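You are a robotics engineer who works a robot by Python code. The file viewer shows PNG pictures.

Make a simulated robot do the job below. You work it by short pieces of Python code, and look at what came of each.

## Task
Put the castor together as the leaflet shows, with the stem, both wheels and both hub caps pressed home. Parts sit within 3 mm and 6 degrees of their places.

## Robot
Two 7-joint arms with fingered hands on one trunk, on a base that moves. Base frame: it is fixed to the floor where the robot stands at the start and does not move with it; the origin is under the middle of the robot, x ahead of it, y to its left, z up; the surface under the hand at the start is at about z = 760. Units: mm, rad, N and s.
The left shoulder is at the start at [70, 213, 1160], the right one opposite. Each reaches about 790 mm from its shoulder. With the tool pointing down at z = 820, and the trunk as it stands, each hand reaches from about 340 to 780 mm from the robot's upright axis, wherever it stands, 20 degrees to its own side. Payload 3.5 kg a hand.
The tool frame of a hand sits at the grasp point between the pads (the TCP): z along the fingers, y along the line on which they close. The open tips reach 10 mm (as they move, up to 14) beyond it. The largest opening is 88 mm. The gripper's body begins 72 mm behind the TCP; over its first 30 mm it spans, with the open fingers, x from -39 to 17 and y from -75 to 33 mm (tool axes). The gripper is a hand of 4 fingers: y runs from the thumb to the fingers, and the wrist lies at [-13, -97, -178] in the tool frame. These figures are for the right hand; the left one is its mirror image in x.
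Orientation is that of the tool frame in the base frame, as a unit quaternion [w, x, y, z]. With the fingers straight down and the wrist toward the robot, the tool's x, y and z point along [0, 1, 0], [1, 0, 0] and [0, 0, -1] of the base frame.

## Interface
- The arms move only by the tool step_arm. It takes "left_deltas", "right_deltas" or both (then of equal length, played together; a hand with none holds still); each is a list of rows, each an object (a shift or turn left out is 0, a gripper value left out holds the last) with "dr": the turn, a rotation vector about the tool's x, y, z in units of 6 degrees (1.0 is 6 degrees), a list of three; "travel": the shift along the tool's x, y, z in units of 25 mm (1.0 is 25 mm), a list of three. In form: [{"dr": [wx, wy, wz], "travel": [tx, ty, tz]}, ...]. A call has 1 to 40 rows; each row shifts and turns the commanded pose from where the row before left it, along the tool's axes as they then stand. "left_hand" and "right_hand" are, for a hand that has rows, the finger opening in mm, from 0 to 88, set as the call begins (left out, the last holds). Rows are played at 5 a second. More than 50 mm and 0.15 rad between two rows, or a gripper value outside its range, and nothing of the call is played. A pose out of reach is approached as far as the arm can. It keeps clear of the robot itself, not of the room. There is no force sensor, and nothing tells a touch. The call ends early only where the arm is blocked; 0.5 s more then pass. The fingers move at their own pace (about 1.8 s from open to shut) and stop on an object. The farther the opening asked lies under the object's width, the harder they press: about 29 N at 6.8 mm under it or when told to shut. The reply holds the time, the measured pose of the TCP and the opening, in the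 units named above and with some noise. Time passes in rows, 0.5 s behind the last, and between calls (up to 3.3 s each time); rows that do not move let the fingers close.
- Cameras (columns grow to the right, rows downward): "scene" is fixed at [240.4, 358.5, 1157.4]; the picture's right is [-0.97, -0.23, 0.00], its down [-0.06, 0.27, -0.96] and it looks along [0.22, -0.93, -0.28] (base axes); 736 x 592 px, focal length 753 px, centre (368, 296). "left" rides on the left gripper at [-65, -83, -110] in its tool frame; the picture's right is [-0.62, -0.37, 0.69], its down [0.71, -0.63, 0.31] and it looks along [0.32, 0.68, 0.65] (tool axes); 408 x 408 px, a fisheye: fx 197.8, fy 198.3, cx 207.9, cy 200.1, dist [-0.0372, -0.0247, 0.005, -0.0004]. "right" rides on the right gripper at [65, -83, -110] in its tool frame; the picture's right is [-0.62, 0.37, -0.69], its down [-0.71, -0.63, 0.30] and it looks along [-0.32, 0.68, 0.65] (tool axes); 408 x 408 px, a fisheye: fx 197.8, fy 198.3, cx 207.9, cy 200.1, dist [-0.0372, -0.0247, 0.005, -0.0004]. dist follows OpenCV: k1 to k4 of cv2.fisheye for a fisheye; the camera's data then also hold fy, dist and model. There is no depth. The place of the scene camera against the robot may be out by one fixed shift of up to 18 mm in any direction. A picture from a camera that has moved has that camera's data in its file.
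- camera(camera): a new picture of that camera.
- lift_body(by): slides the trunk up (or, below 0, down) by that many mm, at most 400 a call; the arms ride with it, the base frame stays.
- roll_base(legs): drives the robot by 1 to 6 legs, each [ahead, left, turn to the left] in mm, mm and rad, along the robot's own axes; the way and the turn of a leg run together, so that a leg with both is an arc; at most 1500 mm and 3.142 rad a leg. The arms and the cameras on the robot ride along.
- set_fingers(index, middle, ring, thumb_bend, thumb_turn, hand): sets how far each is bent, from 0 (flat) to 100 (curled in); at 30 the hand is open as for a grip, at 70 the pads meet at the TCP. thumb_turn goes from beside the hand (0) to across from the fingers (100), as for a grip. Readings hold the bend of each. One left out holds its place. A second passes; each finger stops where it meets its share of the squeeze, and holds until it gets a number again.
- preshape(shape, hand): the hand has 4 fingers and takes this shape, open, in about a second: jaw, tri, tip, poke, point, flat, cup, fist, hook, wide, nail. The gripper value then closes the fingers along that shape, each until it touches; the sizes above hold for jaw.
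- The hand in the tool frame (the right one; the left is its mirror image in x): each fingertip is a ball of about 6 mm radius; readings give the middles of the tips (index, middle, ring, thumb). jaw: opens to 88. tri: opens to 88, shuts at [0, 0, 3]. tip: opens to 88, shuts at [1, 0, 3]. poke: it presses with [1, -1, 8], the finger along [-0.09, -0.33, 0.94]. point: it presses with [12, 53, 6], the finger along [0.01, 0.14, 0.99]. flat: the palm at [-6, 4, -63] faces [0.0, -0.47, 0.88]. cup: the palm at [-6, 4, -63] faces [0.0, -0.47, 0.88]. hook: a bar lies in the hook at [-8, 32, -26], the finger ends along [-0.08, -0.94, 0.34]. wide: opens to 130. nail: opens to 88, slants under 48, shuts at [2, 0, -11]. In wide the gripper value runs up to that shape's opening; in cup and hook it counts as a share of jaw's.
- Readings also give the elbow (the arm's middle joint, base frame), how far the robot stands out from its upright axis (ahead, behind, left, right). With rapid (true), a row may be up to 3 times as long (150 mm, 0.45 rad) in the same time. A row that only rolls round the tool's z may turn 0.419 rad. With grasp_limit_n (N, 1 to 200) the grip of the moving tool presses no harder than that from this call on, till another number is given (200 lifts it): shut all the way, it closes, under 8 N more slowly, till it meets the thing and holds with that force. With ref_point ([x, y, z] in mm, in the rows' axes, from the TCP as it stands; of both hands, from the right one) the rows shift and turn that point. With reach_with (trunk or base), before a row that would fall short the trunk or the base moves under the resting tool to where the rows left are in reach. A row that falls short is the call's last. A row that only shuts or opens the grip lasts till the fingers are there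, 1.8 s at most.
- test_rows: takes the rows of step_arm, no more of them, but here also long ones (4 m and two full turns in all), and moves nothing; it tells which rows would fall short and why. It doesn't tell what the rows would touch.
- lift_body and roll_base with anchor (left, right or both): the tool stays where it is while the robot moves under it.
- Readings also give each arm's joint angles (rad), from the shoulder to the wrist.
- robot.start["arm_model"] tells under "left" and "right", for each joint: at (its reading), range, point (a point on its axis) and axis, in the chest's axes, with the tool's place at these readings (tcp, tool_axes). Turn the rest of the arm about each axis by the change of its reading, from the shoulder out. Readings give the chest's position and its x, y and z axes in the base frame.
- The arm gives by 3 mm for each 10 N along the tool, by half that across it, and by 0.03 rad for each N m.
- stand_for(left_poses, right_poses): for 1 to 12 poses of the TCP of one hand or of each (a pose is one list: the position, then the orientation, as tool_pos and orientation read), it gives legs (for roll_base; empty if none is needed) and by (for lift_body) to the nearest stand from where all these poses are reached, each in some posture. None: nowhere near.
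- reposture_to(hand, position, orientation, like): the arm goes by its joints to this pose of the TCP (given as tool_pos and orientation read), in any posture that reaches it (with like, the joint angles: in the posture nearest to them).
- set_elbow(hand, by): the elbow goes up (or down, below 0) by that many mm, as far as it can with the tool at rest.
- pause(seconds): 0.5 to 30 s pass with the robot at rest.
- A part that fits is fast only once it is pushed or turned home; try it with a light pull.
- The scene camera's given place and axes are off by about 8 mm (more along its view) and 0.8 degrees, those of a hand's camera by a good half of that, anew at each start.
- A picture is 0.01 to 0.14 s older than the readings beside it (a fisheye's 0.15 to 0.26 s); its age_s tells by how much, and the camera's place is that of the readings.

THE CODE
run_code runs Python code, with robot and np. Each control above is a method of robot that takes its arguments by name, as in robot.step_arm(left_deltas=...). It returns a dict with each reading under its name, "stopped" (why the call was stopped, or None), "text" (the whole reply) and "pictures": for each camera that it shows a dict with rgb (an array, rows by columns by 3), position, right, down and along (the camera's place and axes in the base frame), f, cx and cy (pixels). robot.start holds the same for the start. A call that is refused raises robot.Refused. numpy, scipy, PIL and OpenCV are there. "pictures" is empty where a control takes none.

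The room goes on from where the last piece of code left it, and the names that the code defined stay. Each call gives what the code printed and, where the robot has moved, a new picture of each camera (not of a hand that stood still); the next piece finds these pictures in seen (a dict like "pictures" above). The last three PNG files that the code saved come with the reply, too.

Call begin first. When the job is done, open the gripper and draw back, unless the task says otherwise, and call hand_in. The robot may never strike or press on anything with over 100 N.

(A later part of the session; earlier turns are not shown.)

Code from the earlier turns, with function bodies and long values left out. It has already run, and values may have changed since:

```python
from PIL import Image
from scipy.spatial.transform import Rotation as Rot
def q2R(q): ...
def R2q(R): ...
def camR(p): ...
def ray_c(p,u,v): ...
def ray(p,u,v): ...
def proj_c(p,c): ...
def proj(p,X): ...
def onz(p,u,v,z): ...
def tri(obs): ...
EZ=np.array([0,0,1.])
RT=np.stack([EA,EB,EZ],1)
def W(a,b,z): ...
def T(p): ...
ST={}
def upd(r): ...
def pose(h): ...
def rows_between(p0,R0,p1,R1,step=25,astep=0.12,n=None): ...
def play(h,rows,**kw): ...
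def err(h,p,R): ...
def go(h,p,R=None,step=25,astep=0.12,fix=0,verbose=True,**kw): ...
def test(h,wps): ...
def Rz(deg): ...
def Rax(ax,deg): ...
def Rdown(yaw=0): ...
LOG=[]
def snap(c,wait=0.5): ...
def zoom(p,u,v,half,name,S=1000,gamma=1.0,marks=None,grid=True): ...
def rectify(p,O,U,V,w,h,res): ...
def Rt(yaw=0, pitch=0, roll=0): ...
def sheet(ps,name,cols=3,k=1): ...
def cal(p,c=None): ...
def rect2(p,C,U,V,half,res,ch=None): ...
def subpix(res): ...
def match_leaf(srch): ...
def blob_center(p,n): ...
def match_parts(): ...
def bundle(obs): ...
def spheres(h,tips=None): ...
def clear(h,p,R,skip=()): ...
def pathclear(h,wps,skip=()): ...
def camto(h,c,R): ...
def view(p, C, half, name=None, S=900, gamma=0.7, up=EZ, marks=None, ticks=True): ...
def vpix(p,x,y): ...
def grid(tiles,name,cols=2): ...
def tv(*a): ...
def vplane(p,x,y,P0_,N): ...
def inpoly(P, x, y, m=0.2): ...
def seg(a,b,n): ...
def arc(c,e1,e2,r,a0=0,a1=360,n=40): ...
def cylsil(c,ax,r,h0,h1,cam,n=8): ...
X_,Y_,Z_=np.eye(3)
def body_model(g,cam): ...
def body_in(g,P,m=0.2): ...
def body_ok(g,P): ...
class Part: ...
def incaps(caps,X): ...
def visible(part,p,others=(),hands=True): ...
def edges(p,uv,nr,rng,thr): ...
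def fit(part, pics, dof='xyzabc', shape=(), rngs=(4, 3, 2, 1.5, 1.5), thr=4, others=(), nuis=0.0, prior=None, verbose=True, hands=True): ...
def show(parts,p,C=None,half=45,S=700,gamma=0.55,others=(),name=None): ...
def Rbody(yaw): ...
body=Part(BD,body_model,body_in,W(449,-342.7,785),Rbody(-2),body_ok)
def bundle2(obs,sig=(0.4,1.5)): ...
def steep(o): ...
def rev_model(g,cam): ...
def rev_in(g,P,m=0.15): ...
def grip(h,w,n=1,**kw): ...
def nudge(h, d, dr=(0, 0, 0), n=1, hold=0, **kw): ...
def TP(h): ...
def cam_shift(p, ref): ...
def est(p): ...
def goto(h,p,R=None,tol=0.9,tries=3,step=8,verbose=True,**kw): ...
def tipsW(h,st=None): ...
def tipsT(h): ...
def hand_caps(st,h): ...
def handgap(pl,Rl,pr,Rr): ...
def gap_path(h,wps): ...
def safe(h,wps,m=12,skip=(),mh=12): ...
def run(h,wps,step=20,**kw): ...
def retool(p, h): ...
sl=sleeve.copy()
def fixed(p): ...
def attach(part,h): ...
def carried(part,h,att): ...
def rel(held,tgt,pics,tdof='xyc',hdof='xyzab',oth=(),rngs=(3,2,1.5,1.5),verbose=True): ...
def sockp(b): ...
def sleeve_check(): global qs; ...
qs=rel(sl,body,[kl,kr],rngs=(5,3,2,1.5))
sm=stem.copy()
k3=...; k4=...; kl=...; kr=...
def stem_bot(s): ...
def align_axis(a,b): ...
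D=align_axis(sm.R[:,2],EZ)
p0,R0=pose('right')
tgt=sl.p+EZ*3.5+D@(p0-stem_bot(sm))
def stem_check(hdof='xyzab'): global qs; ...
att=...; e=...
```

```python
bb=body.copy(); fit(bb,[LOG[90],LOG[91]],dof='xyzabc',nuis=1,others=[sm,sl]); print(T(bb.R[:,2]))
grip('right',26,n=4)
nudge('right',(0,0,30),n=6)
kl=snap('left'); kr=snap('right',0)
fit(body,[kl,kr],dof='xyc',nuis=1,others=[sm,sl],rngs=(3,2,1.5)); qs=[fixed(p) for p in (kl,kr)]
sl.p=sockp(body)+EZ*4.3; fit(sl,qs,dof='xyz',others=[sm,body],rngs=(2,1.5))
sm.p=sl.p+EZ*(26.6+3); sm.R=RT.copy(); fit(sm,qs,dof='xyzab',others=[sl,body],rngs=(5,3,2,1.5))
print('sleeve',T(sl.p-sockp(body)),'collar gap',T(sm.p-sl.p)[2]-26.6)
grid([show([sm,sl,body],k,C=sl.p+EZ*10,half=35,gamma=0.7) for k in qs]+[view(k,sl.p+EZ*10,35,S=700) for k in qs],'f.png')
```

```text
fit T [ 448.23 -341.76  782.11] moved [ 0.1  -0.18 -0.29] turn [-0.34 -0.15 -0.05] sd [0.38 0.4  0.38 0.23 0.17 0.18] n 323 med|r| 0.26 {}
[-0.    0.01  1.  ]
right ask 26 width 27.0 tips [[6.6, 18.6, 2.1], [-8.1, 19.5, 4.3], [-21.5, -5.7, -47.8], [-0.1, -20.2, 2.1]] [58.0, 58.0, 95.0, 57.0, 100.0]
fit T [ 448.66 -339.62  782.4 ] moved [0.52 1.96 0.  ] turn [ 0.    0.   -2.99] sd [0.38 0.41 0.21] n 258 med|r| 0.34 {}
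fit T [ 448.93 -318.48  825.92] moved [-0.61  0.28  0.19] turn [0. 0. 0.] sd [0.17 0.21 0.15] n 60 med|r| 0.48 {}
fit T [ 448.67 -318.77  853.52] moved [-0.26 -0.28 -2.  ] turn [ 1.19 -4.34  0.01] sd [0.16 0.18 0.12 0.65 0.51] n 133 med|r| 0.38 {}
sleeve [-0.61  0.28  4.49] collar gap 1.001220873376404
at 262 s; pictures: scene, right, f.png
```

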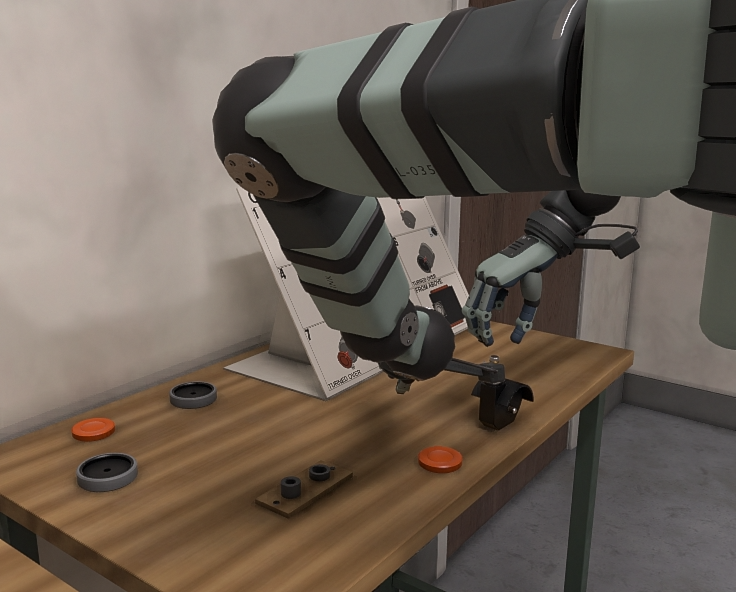

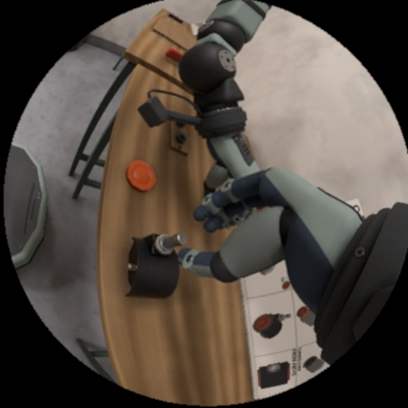

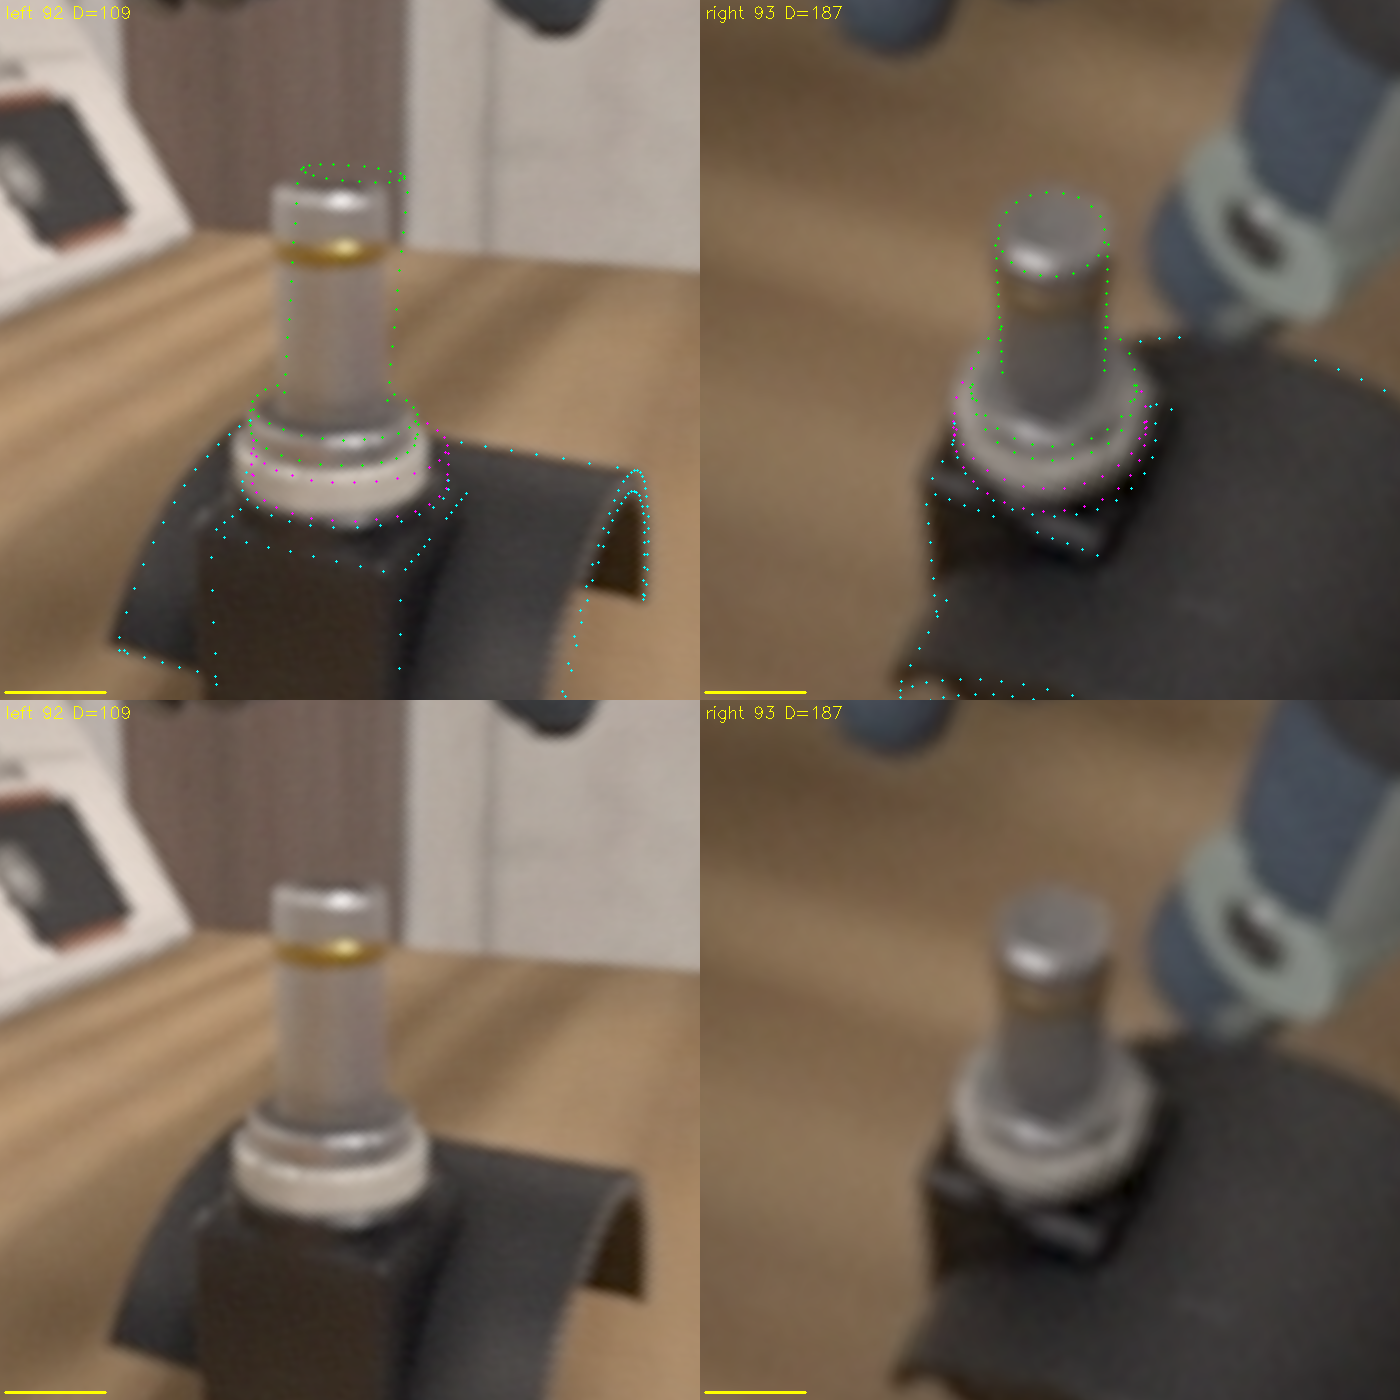

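```python
fit(body,[kl,kr],dof='xyc',others=[sm,sl],rngs=(8,6,4,3)); fit(body,[kl,kr],dof='xyc',nuis=1,others=[sm,sl],rngs=(3,2,1.5)); qs=[fixed(p) for p in (kl,kr)]
sl.p=sockp(body)+EZ*4.3; sl.R=RT.copy(); sm.p=sl.p+EZ*26.6; sm.R=RT.copy()
fit(sl,qs,dof='xyz',others=[sm,body],rngs=(2,1.5)); fit(sm,qs,dof='xyz',others=[sl,body],rngs=(3,2,1.5))
print('sleeve',T(sl.p-sockp(body)),'stem top above ring',T(sm.p-sockp(body)))
grid([show([sm,sl,body],k,C=sl.p+EZ*10,half=25,gamma=0.7) for k in qs],'f.png')
```

```text
fit T [ 449.01 -338.85  782.4 ] moved [0.35 0.77 0.  ] turn [ 0.    0.   -1.54] sd [0.06 0.09 0.15] n 377 med|r| 0.36 {}
fit T [ 449.11 -338.95  782.4 ] moved [ 0.1 -0.1  0. ] turn [ 0.    0.   -0.04] sd [0.38 0.38 0.18] n 337 med|r| 0.27 {}
fit T [ 450.82 -317.85  825.99] moved [0.25 0.28 0.26] turn [0. 0. 0.] sd [0.11 0.14 0.14] n 80 med|r| 0.43 {}
fit T [ 450.56 -318.26  852.26] moved [-0.01 -0.13 -0.07] turn [0. 0. 0.] sd [0.11 0.12 0.09] n 121 med|r| 0.36 {}
sleeve [0.25 0.28 4.56] stem top above ring [-0.01 -0.13 30.83]
at 262 s; pictures: f.png
```

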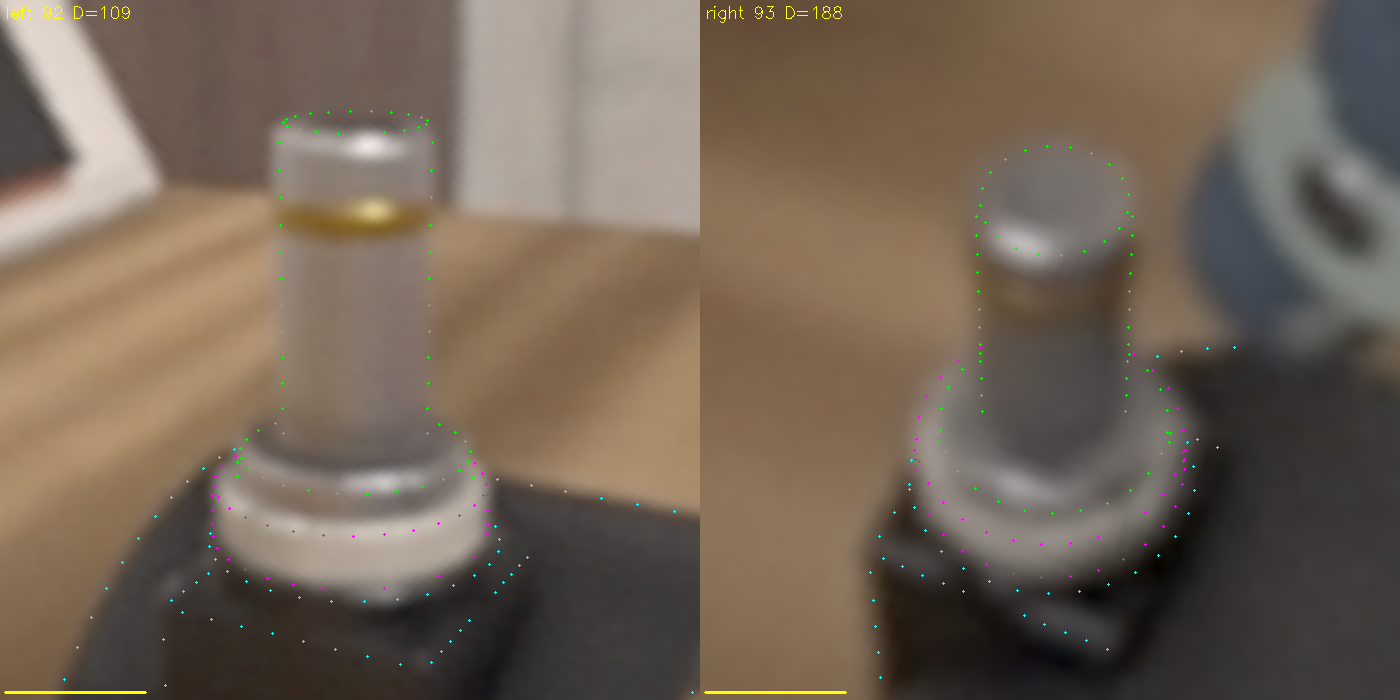

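```python
Rg=Rt(55)
goto('right',sm.p-Rg@np.array([-0.6,2.0,-11.5]),Rg,step=5)
grip('right',0,n=10,grasp_limit_n=7)
grip('right',0,n=4,grasp_limit_n=25)
z0=TP('right')[2]
def look_stem(name='f.png'):
    kl=snap('left'); kr=snap('right',0); bb=body.copy(); fit(bb,[kl,kr],dof='xyzabc',others=[sm,sl],rngs=(6,4,3,2))
    print('TCP',TP('right'),'w',ST['right_gripper_width'],ST['right_fingertips'])
    return [view(kl,sl.p,35,S=600),view(kr,sl.p,35,S=600)]
t1=look_stem()
nudge('right',(0,0,-5),n=5,hold=2); t2=look_stem()
grid(t1+t2,'f.png')
```

```text
right at T [ 448.9  -318.52  839.1 ] err [ 0.03 -1.04  1.66] [0.   0.   0.01] w 27.0 j [1.969, 1.084, 0.674, 2.178, 0.368, 0.129, -1.641]
right ask 0 width 3.2 tips [[6.9, 6.2, 2.8], [-7.5, 7.0, 3.7], [-21.5, -4.6, -53.6], [0.5, -10.1, 2.9]] [70.0, 68.0, 100.0, 67.0, 100.0]
right ask 0 width 0.0 tips [[4.7, -4.3, 0.0], [-7.5, -4.7, -1.6], [-21.2, -4.4, -55.4], [1.4, 10.0, -5.0]] [73.0, 75.0, 100.0, 79.0, 100.0]
fit T [ 453.01 -339.79  786.63] moved [ 3.91 -0.84  4.23] turn [-4.9  -9.33  0.46] sd [0.19 0.31 0.32 0.44 0.26 0.31] n 157 med|r| 0.46 {}
TCP [ 448.5  -318.36  840.2 ] w 0.0 [[5.4, -5.9, 0.6], [-7.3, -8.3, -4.3], [-21.2, -4.4, -55.4], [1.3, 13.8, -6.7]]
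fit T [ 450.17 -334.72  782.51] moved [1.07 4.23 0.11] turn [ 1.77 -5.89  4.05] sd [0.23 0.36 0.31 0.6  0.35 0.31] n 159 med|r| 0.43 {}
TCP [ 448.19 -320.67  835.3 ] w 0.0 [[5.0, -5.3, -1.1], [-7.9, -9.0, -3.3], [-21.2, -4.4, -55.4], [1.1, 16.3, -6.7]]
at 273 s; pictures: scene, right, f.png
```

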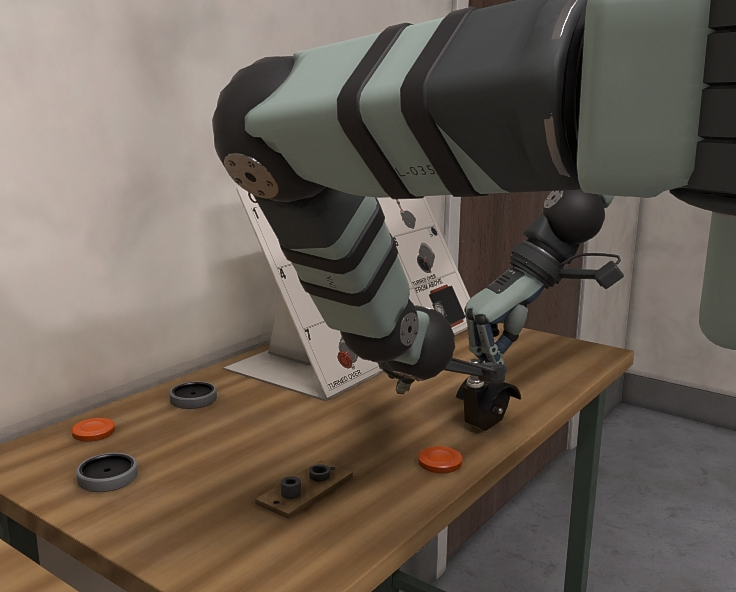

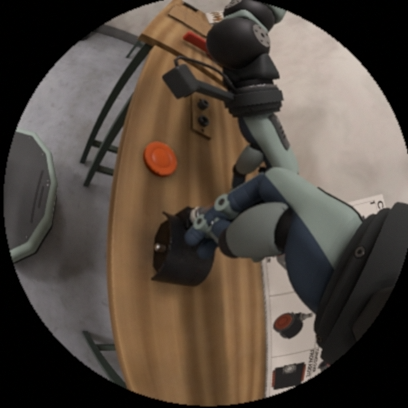

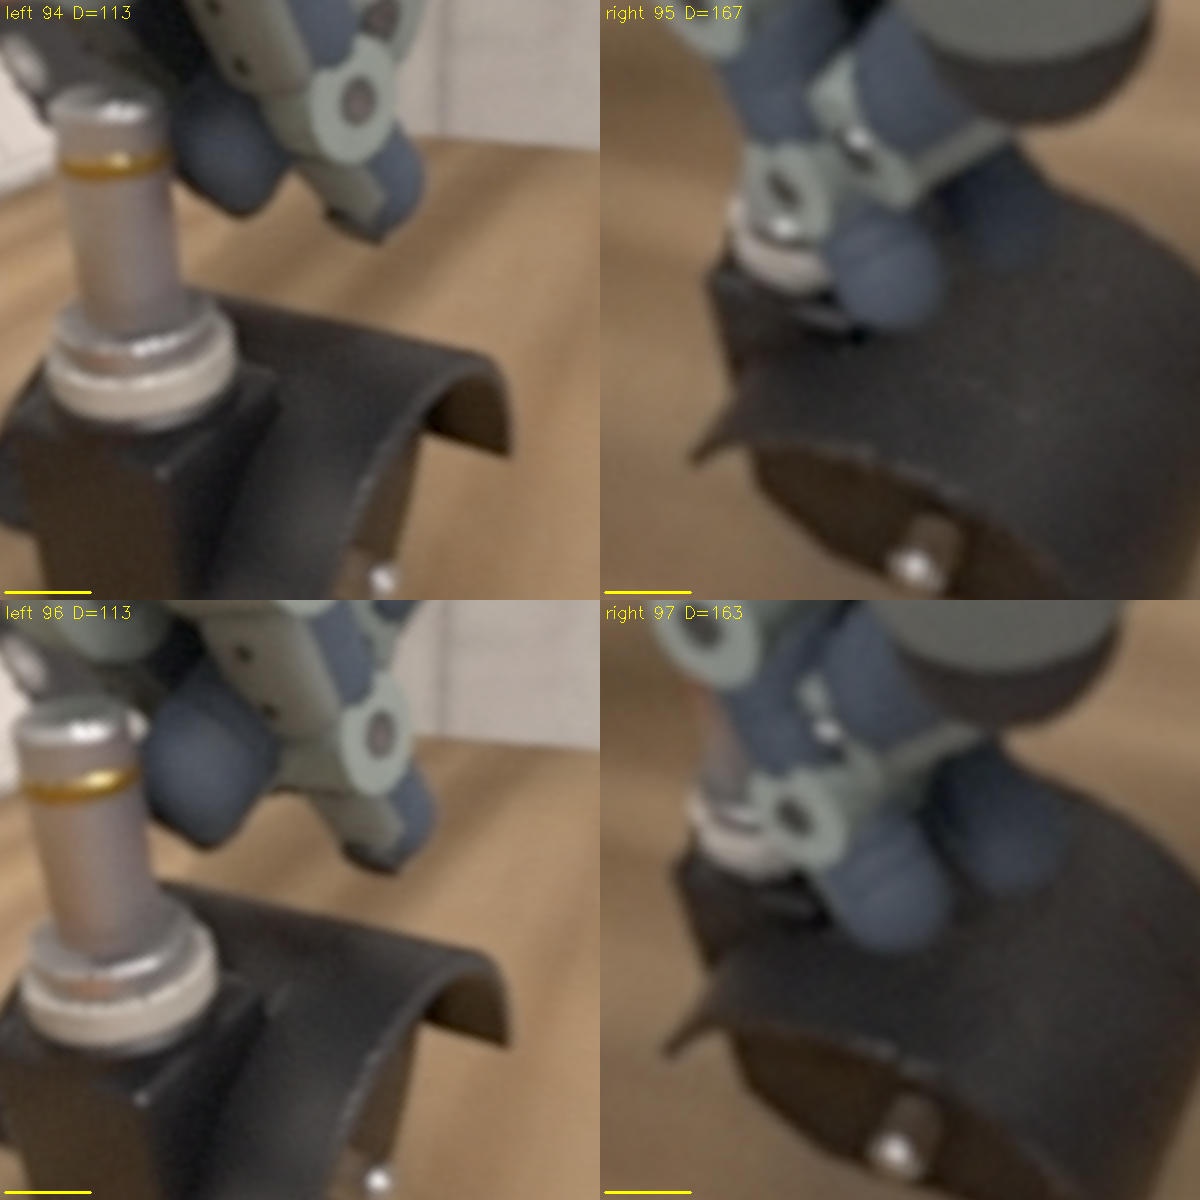

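```python
BD2=dict(body.g); BD2.update(ft=4.3,st=30.9)
def castor_model(g,cam):
    P,Tn=body_model(g,cam); P,Tn=P[:-60],Tn[:-60]; c=np.array([g['so'],0,g['rt']]); E=[(P,Tn)]
    E+=cylsil(c,Z_,5.3,7.5,g['st']-0.5,cam,12)+cylsil(c,Z_,10.1,0.5,g['ft'],cam,3)
    E+=[arc(c+Z_*g['st'],X_,Y_,5.0,n=20),arc(c+Z_*g['ft'],X_,Y_,10.0,n=24),arc(c+Z_*0.4,X_,Y_,10.1,n=24)]
    return np.vstack([e[0] for e in E]),np.vstack([e[1] for e in E])
def castor_in(g,P,m=0.2):
    r=np.hypot(P[...,0]-g['so'],P[...,1]); z=P[...,2]-g['rt']
    return body_in(g,P,m)|((r<10-m)&(z>-1)&(z<g['ft']-0.1))|((r<8.5-m)&(z>0)&(z<g['ft']+2.5))|((r<5.2-m)&(z>0)&(z<g['st']-0.1))
cas=Part(BD2,castor_model,castor_in,body.p,body.R,body_ok)
def msfit(part,pics,dof,cands,rngs=(6,4,3),**kw):
    best=None
    for p,R in cands:
        a=part.copy(); a.p=np.array(p,float); a.R=R.copy()
        try: fit(a,pics,dof=dof,rngs=rngs,verbose=False,**kw)
        except Exception as ex: continue
        s=score(a,pics,kw.get('others',()))
        if best is None or s>best[0]: best=(s,a)
    part.p,part.R=best[1].p,best[1].R; print('best score %.2f'%best[0]); return part
def score(part,pics,others=()):
    tot=n=0
    for p in pics:
        q=cal(p); v=visible(part,p,others); X,Tn=part.pts(q['position'])
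        if v.sum()==0: continue
        uv=proj(q,X[v]); t=proj(q,X[v]+0.2*Tn[v])-uv; t/=np.linalg.norm(t,axis=1)[:,None]+1e-12
        off,w=edges(p,uv,np.stack([-t[:,1],t[:,0]],1),2,4); tot+=(w*np.exp(-off**2/2/0.6**2)).sum(); n+=v.sum()
    return tot/max(n,1)
ks=snap('scene',0); kl,kr=LOG[96],LOG[97]
cands=[]
for yaw in(-10,-25):
    for ra,rb in((-10,5),(-12,0),(-6,8)):
        R=Rot.from_rotvec(RT@np.radians([ra,rb,0])).as_matrix()@Rz(yaw)@body.R
        cands.append((W(465,-303,855)-R@np.array([20.87,0,69.9]),R))
msfit(cas,[kl,kr,ks],'xyzabc',cands,rngs=(10,7,5,3)); fit(cas,[kl,kr,ks],nuis=1,rngs=(3,2))
print('up',T(cas.R[:,2]),'fwd',T(cas.R[:,0]),'stem top',T(cas.p+cas.R@[20.87,0,69.9])); print(tipsT('right'))
grid([show(cas,k,C=cas.p+EZ*25,half=60,S=600) for k in(kl,kr,ks)],'f.png',3)
```

```text
best score 0.41
fit T [ 459.04 -323.23  785.48] moved [-0.18  0.39  0.52] turn [-0.52  0.11  0.04] sd [0.37 0.37 0.37 0.16 0.14 0.18] n 628 med|r| 0.43 {}
up [0.01 0.02 1.  ] fwd [ 0.14  0.99 -0.02] stem top [ 462.42 -301.27  854.97]
[[ 441.06 -322.14  836.4 ]
 [ 449.5  -332.58  838.6 ]
 [ 463.03 -336.44  890.7 ]
 [ 456.64 -306.69  842.  ]]
at 273 s; pictures: f.png
```

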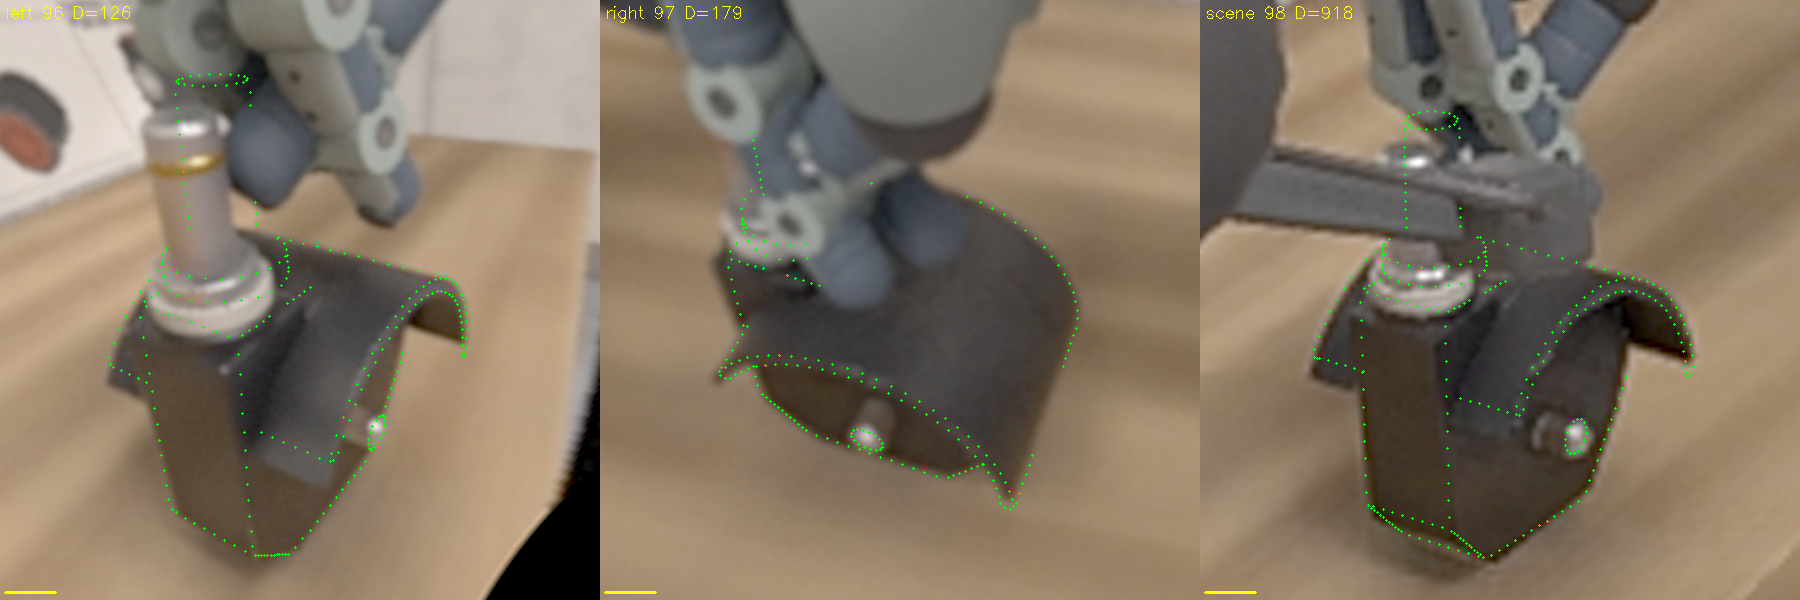

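```python
nudge('right',(-5,-15,2),n=20,hold=2)
kl=snap('left'); kr=snap('right',0); ks=snap('scene',0); print(ST['right_fingertips'])
grid([view(k,cas.p+EZ*25,60,S=600) for k in(kl,kr,ks)],'f.png',3)
```

```text
[[5.0, -5.3, -1.1], [-7.9, -9.0, -3.3], [-21.2, -4.4, -55.4], [1.1, 16.3, -6.7]]
at 278 s; pictures: scene, right, f.png
```

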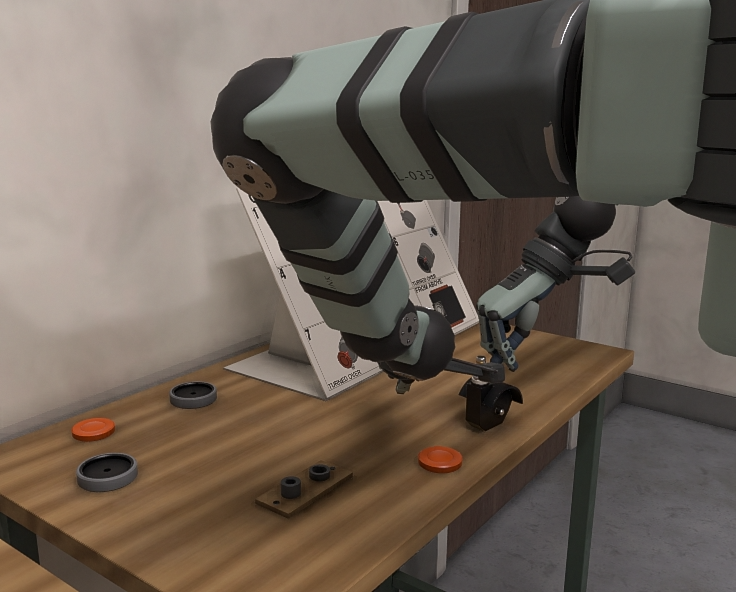

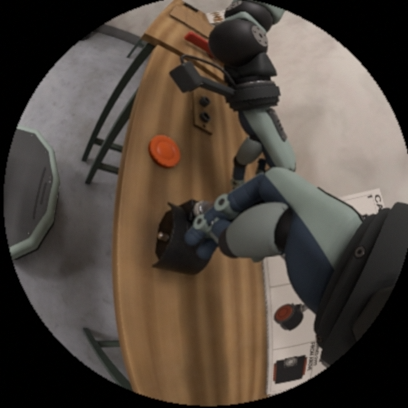

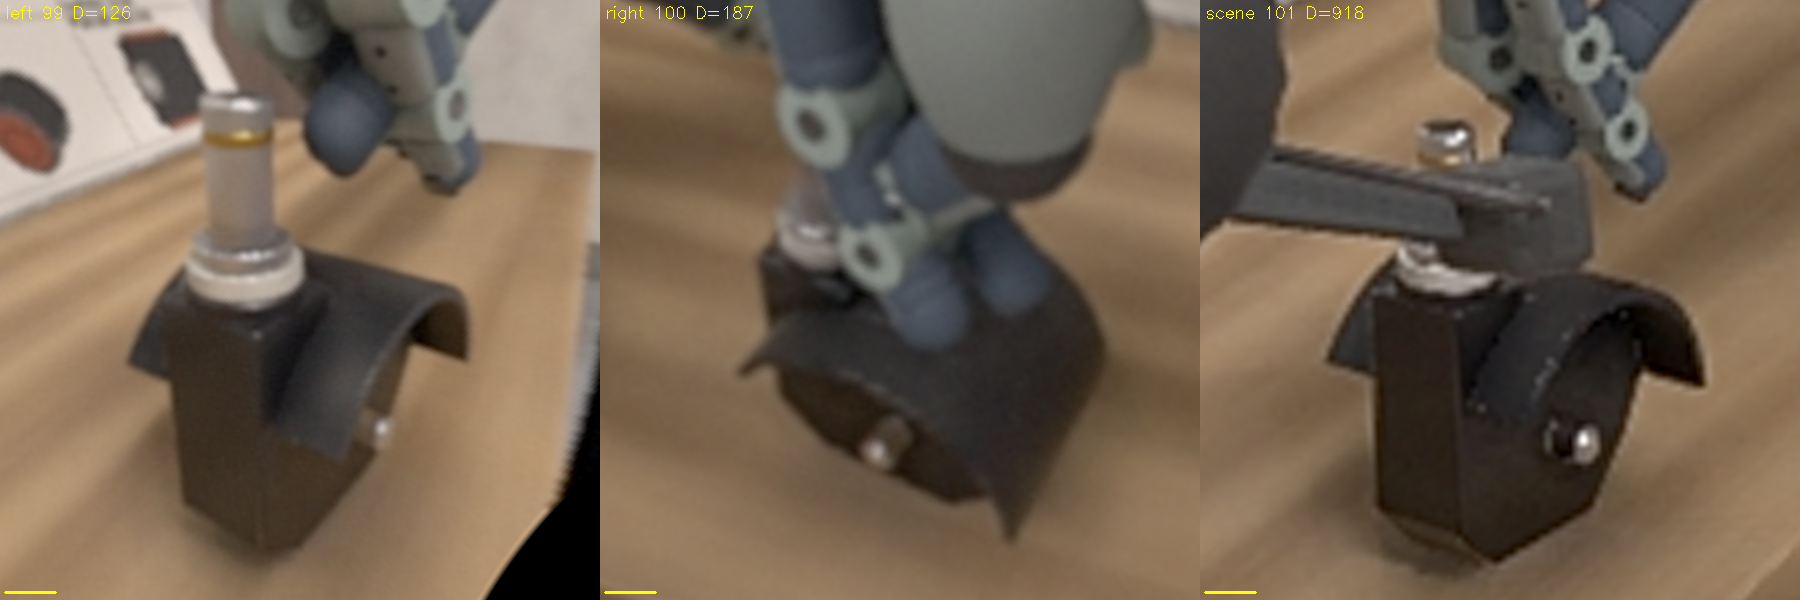

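```python
nudge('right',(-2,-5,45),n=6)
grip('right',26,n=6,grasp_limit_n=7)
kl=snap('left'); kr=snap('right',0); ks=snap('scene',0)
def upright_cands(c,yaws,d=4):
    return [(W(c[0]+da,c[1]+db,782.4),Rbody(y)) for y in yaws for da,db in((0,0),(d,0),(-d,0),(0,d),(0,-d))]
msfit(cas,[kl,kr],'xyc',upright_cands((457,-326),(-15,-25)),rngs=(8,5,3)); fit(cas,[kl,kr],dof='xyc',nuis=1,rngs=(3,2))
def yawof(P): return np.degrees(np.arctan2(-T(P.R[:,0])[0],T(P.R[:,0])[1]))
print(yawof(cas)); qs=[fixed(k) for k in(kl,kr)]
a=cas.copy(); fit(a,qs,dof='z',shape=['st','ft'],rngs=(2,1.5))
grid([show(cas,k,C=cas.p+EZ*25,half=60,S=600) for k in qs+[ks]],'f.png',3)
```

```text
right ask 26 width 26.2 tips [[8.5, 19.3, 2.9], [-7.2, 19.4, 3.0], [-21.6, -6.4, -46.8], [-0.6, -19.9, 1.4]] [58.0, 59.0, 95.0, 58.0, 100.0]
best score 0.57
fit T [ 458.78 -327.06  782.4 ] moved [ 0.14 -0.01  0.  ] turn [ 0.   0.  -0.2] sd [0.37 0.36 0.18] n 494 med|r| 0.31 {}
-8.489507598969459
fit T [ 458.78 -327.06  782.48] moved [0.   0.   0.08] turn [0. 0. 0.] sd [0.07] n 477 med|r| 0.28 {'st': np.float64(30.79), 'ft': np.float64(4.06)}
at 283 s; pictures: scene, right, f.png
```

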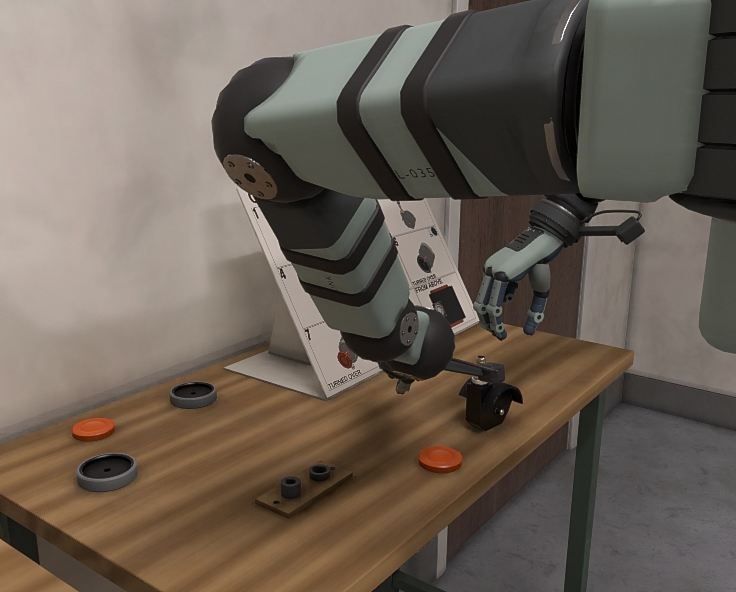

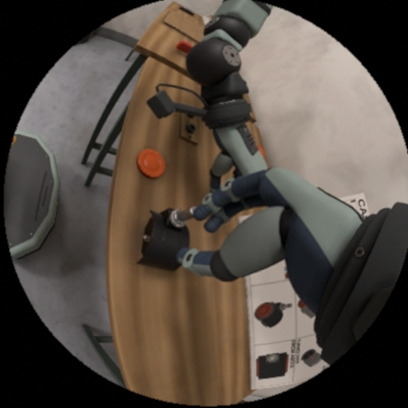

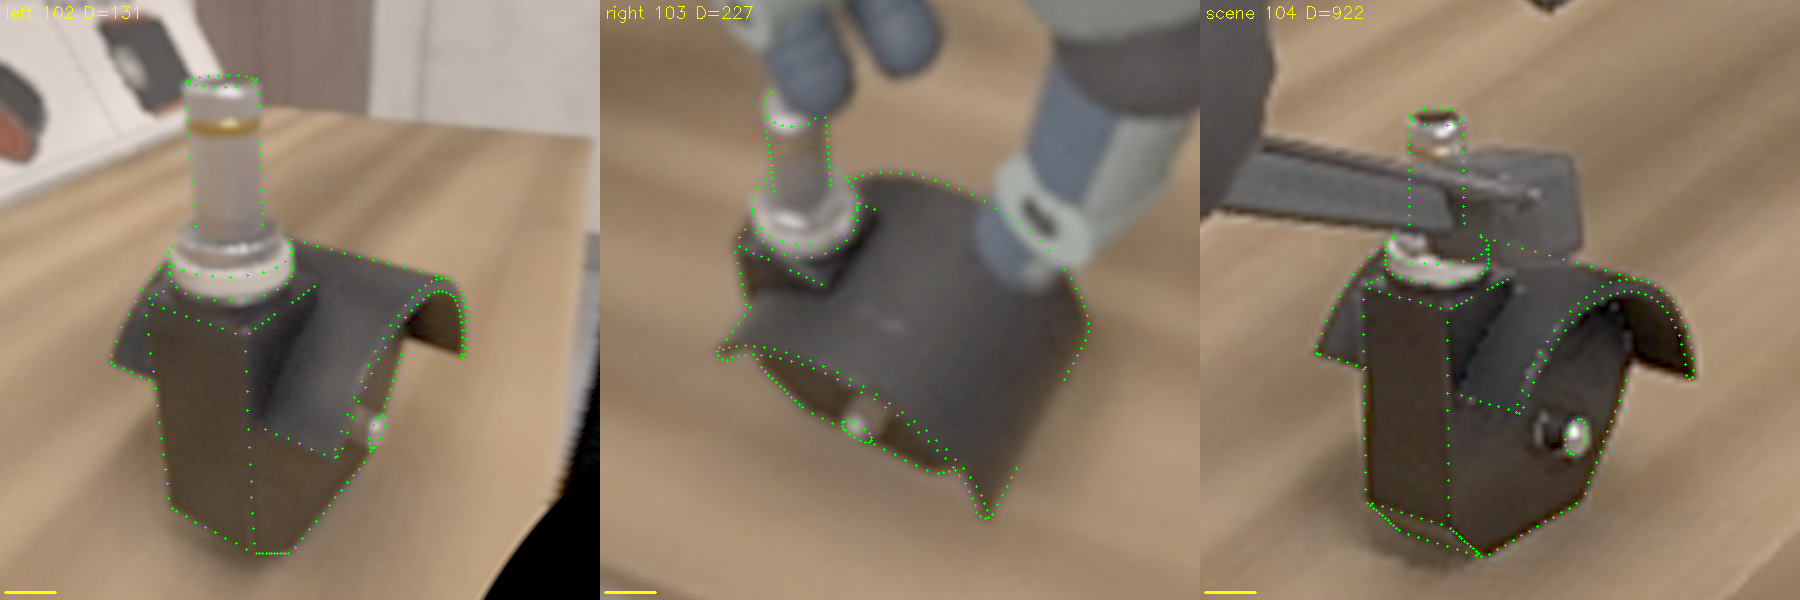

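```python
def stemtop(P): return P.p+P.R@np.array([P.g['so'],0,P.g['rt']+P.g['st']])
go('right',stemtop(cas)+EZ*45,Rt(55))
upd(robot.preshape(shape='poke',hand='right')); print(ST['right_gripper_width'],ST['right_fingertips'],ST['right_bend'])
upd(robot.pause(seconds=1)); print(ST['right_gripper_width'],ST['right_fingertips'],ST['right_bend'])
grip('right',0,n=6,grasp_limit_n=200)
kl=snap('left'); kr=snap('right',0); ks=snap('scene',0)
grid([view(k,pose('right')[0],60,S=600,marks=[(tipsW('right'),(255,0,0))]) for k in(kl,kr,ks)],'f.png',3)
```

```text
right at T [ 461.43 -307.68  896.3 ] err [0.43 1.26 1.03] [0.   0.   0.01] w 26.2
0.0 [[1.3, 4.2, 4.0], [-8.3, -3.0, -33.8], [-20.2, -5.8, -43.0], [9.2, 1.3, -31.5]] [68.0, 89.0, 93.0, 100.0, 94.0]
0.0 [[1.9, 0.7, 3.1], [-7.9, -3.1, -39.9], [-20.7, -5.9, -46.2], [5.7, -3.0, -34.1]] [71.0, 93.0, 95.0, 100.0, 100.0]
right ask 0 width 0.0 tips [[1.9, 0.7, 3.1], [-7.9, -3.1, -39.9], [-20.7, -5.9, -46.2], [5.7, -3.0, -34.1]] [71.0, 93.0, 95.0, 100.0, 100.0]
at 288 s; pictures: scene, right, f.png
```

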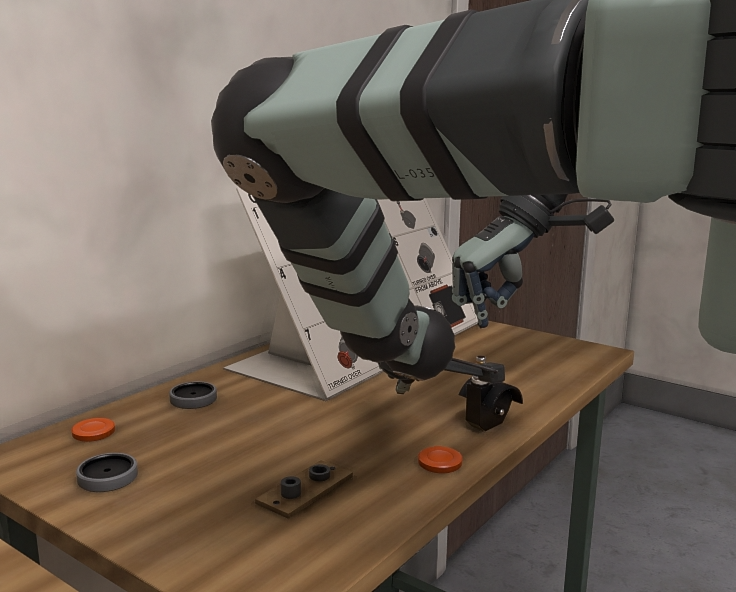

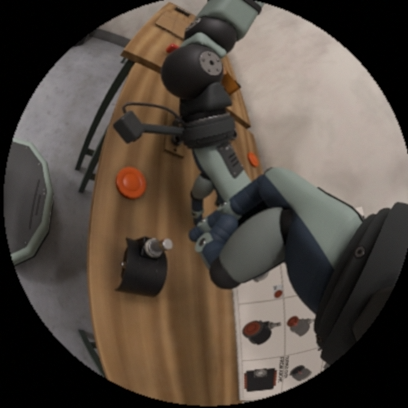

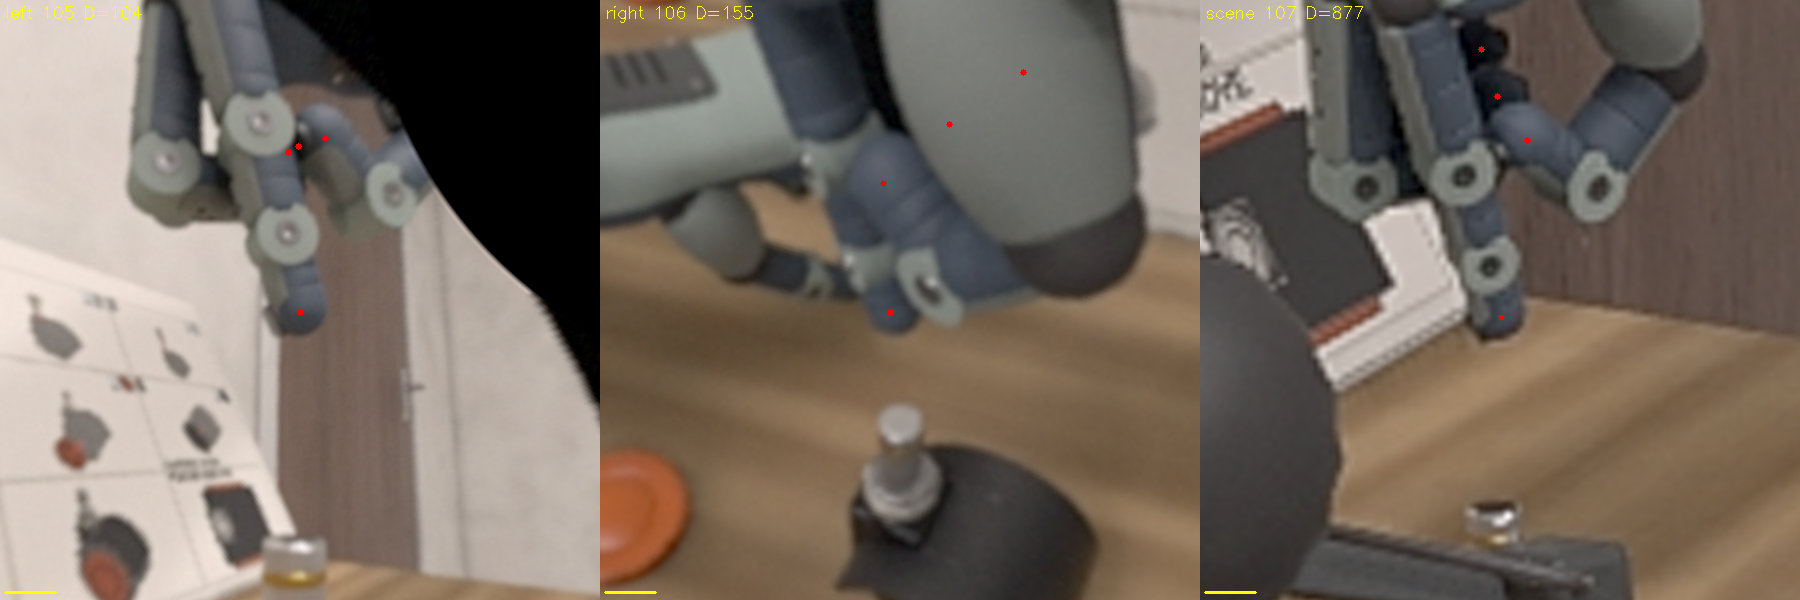

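```python
FD={'right':np.array([-0.09,-0.33,0.94]),'left':np.array([0.09,-0.33,0.94])}
def Rpoke(h,yaw):
    R=Rt(yaw); d=R@FD[h]/np.linalg.norm(FD[h]); return align_axis(d,-EZ)@R
def poke_pose(h,X,R): return X-R@np.array(ST[h+'_fingertips'][0])
Rp=Rpoke('right',55); P1=stemtop(cas)-cas.R[:,0]*1.2
wps=[(poke_pose('right',P1+EZ*35,Rp),Rp),(poke_pose('right',P1+EZ*10,Rp),Rp)]
if safe('right',wps,m=3):
    run('right',wps[:1],step=8); goto('right',*wps[1],step=5)
    kl=snap('left'); kr=snap('right',0); print(tipsT('right')[0]-T(P1))
    grid([view(k,stemtop(cas),30,S=600,marks=[(np.array([tipsW('right')[0],stemtop(cas)]),(255,0,0))]) for k in(kl,kr)],'f.png',2)
```

```text
OK [array([ 462.5 , -310.19,  889.84]), array([ 462.5 , -310.19,  864.84])] [(58.3, 'body', 0), (33.3, 'body', 0)] [(24.6, 5, 8), (23.0, 5, 8)] every row is in reach
right at T [ 464.12 -308.37  891.  ] err [-1.62 -1.83 -1.16] [ 0.07  0.15 -0.04] w 0.0 j [2.007, 1.3, 0.651, 2.166, 0.141, -0.108, -1.754] elbow [ 213.57 -622.05 1174.  ]
right at T [ 462.09 -309.46  863.8 ] err [ 0.41 -0.73  1.04] [0.06 0.02 0.04] w 0.0 j [1.918, 1.265, 0.621, 2.129, 0.044, -0.099, -1.803]
[-0.09  0.76  9.15]
at 293 s; pictures: scene, right, f.png
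```

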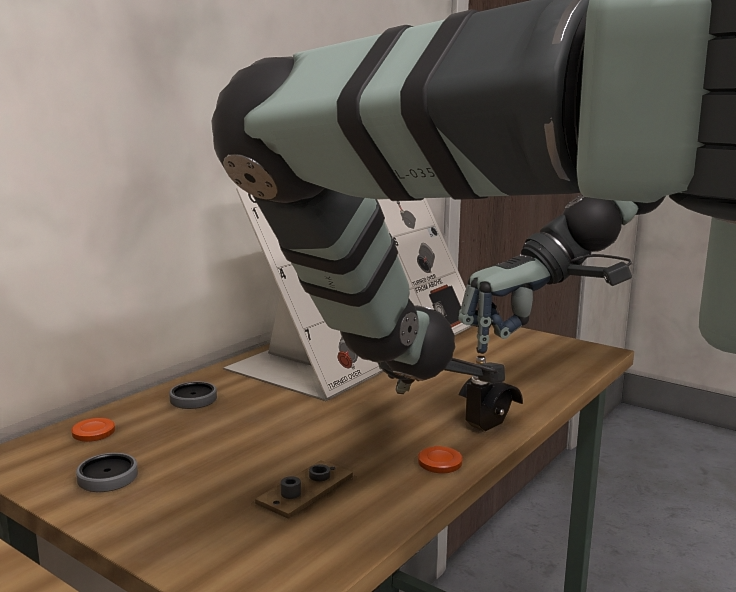

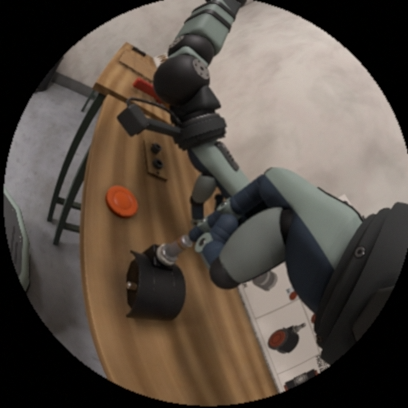

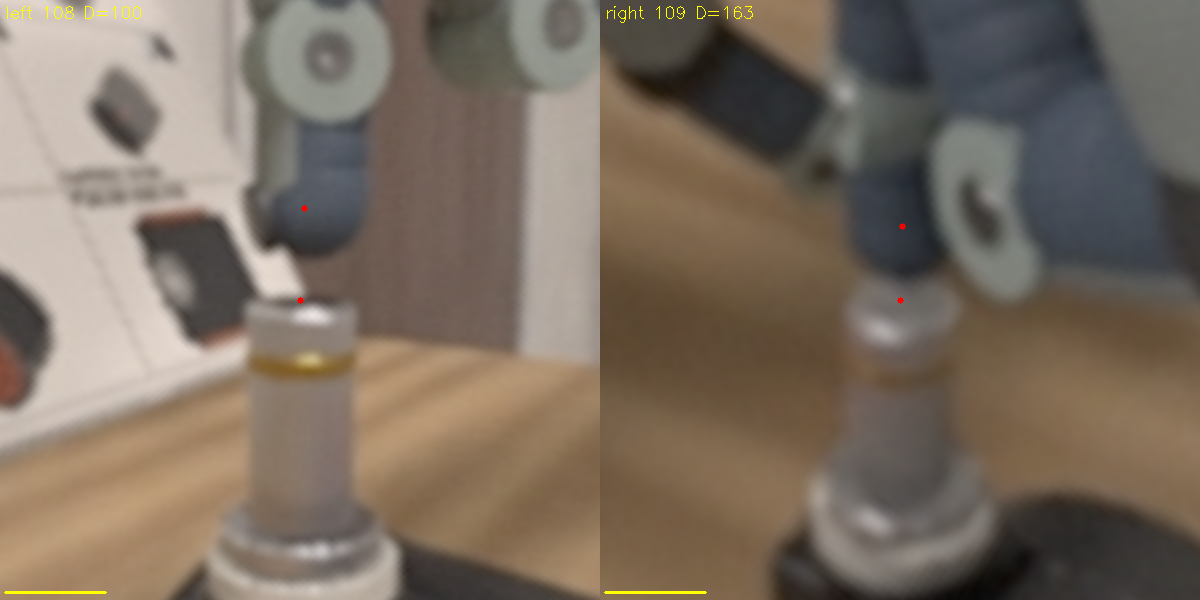

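```python
z0=TP('right')[2]; cmd=0; tiles=[]
nudge('right',(0.6,-0.8,0),hold=1)
for dz in (6.5,3,3):
    nudge('right',(0,0,-dz),n=int(dz*1.5),hold=2); cmd+=dz
    kl=snap('left'); a=cas.copy(); fit(a,[kl],dof='xyab',rngs=(3,2),verbose=False)
    print('cmd',cmd,'moved',z0-TP('right')[2],TP('right'),ST['right_fingertips'][0],'stemtop shift',T(stemtop(a)-stemtop(cas)),'up',T(a.R[:,2]))
    tiles.append(view(kl,stemtop(cas)-EZ*15,40,S=600,marks=[(cas.pts(cal(kl)['position'])[0][visible(cas,kl)],(0,255,0))]))
    if np.linalg.norm(T(a.R[:,2])[:2])>0.05: break
grid(tiles,'f.png',3)
```

```text
cmd 6.5 moved 4.7999999999999545 [ 462.4  -311.94  859.2 ] [1.4, 1.5, 3.0] stemtop shift [-0.39 -0.09 -0.01] up [-0.  0.  1.]
cmd 9.5 moved 4.5 [ 463.96 -310.51  859.5 ] [1.4, 1.5, 3.0] stemtop shift [ 0.74  0.61 -0.24] up [0.01 0.01 1.  ]
cmd 12.5 moved 4.7999999999999545 [ 463.78 -308.84  859.2 ] [2.2, -0.9, 1.8] stemtop shift [ 0.56  0.74 -0.26] up [0.01 0.01 1.  ]
at 300 s; pictures: scene, right, f.png
```

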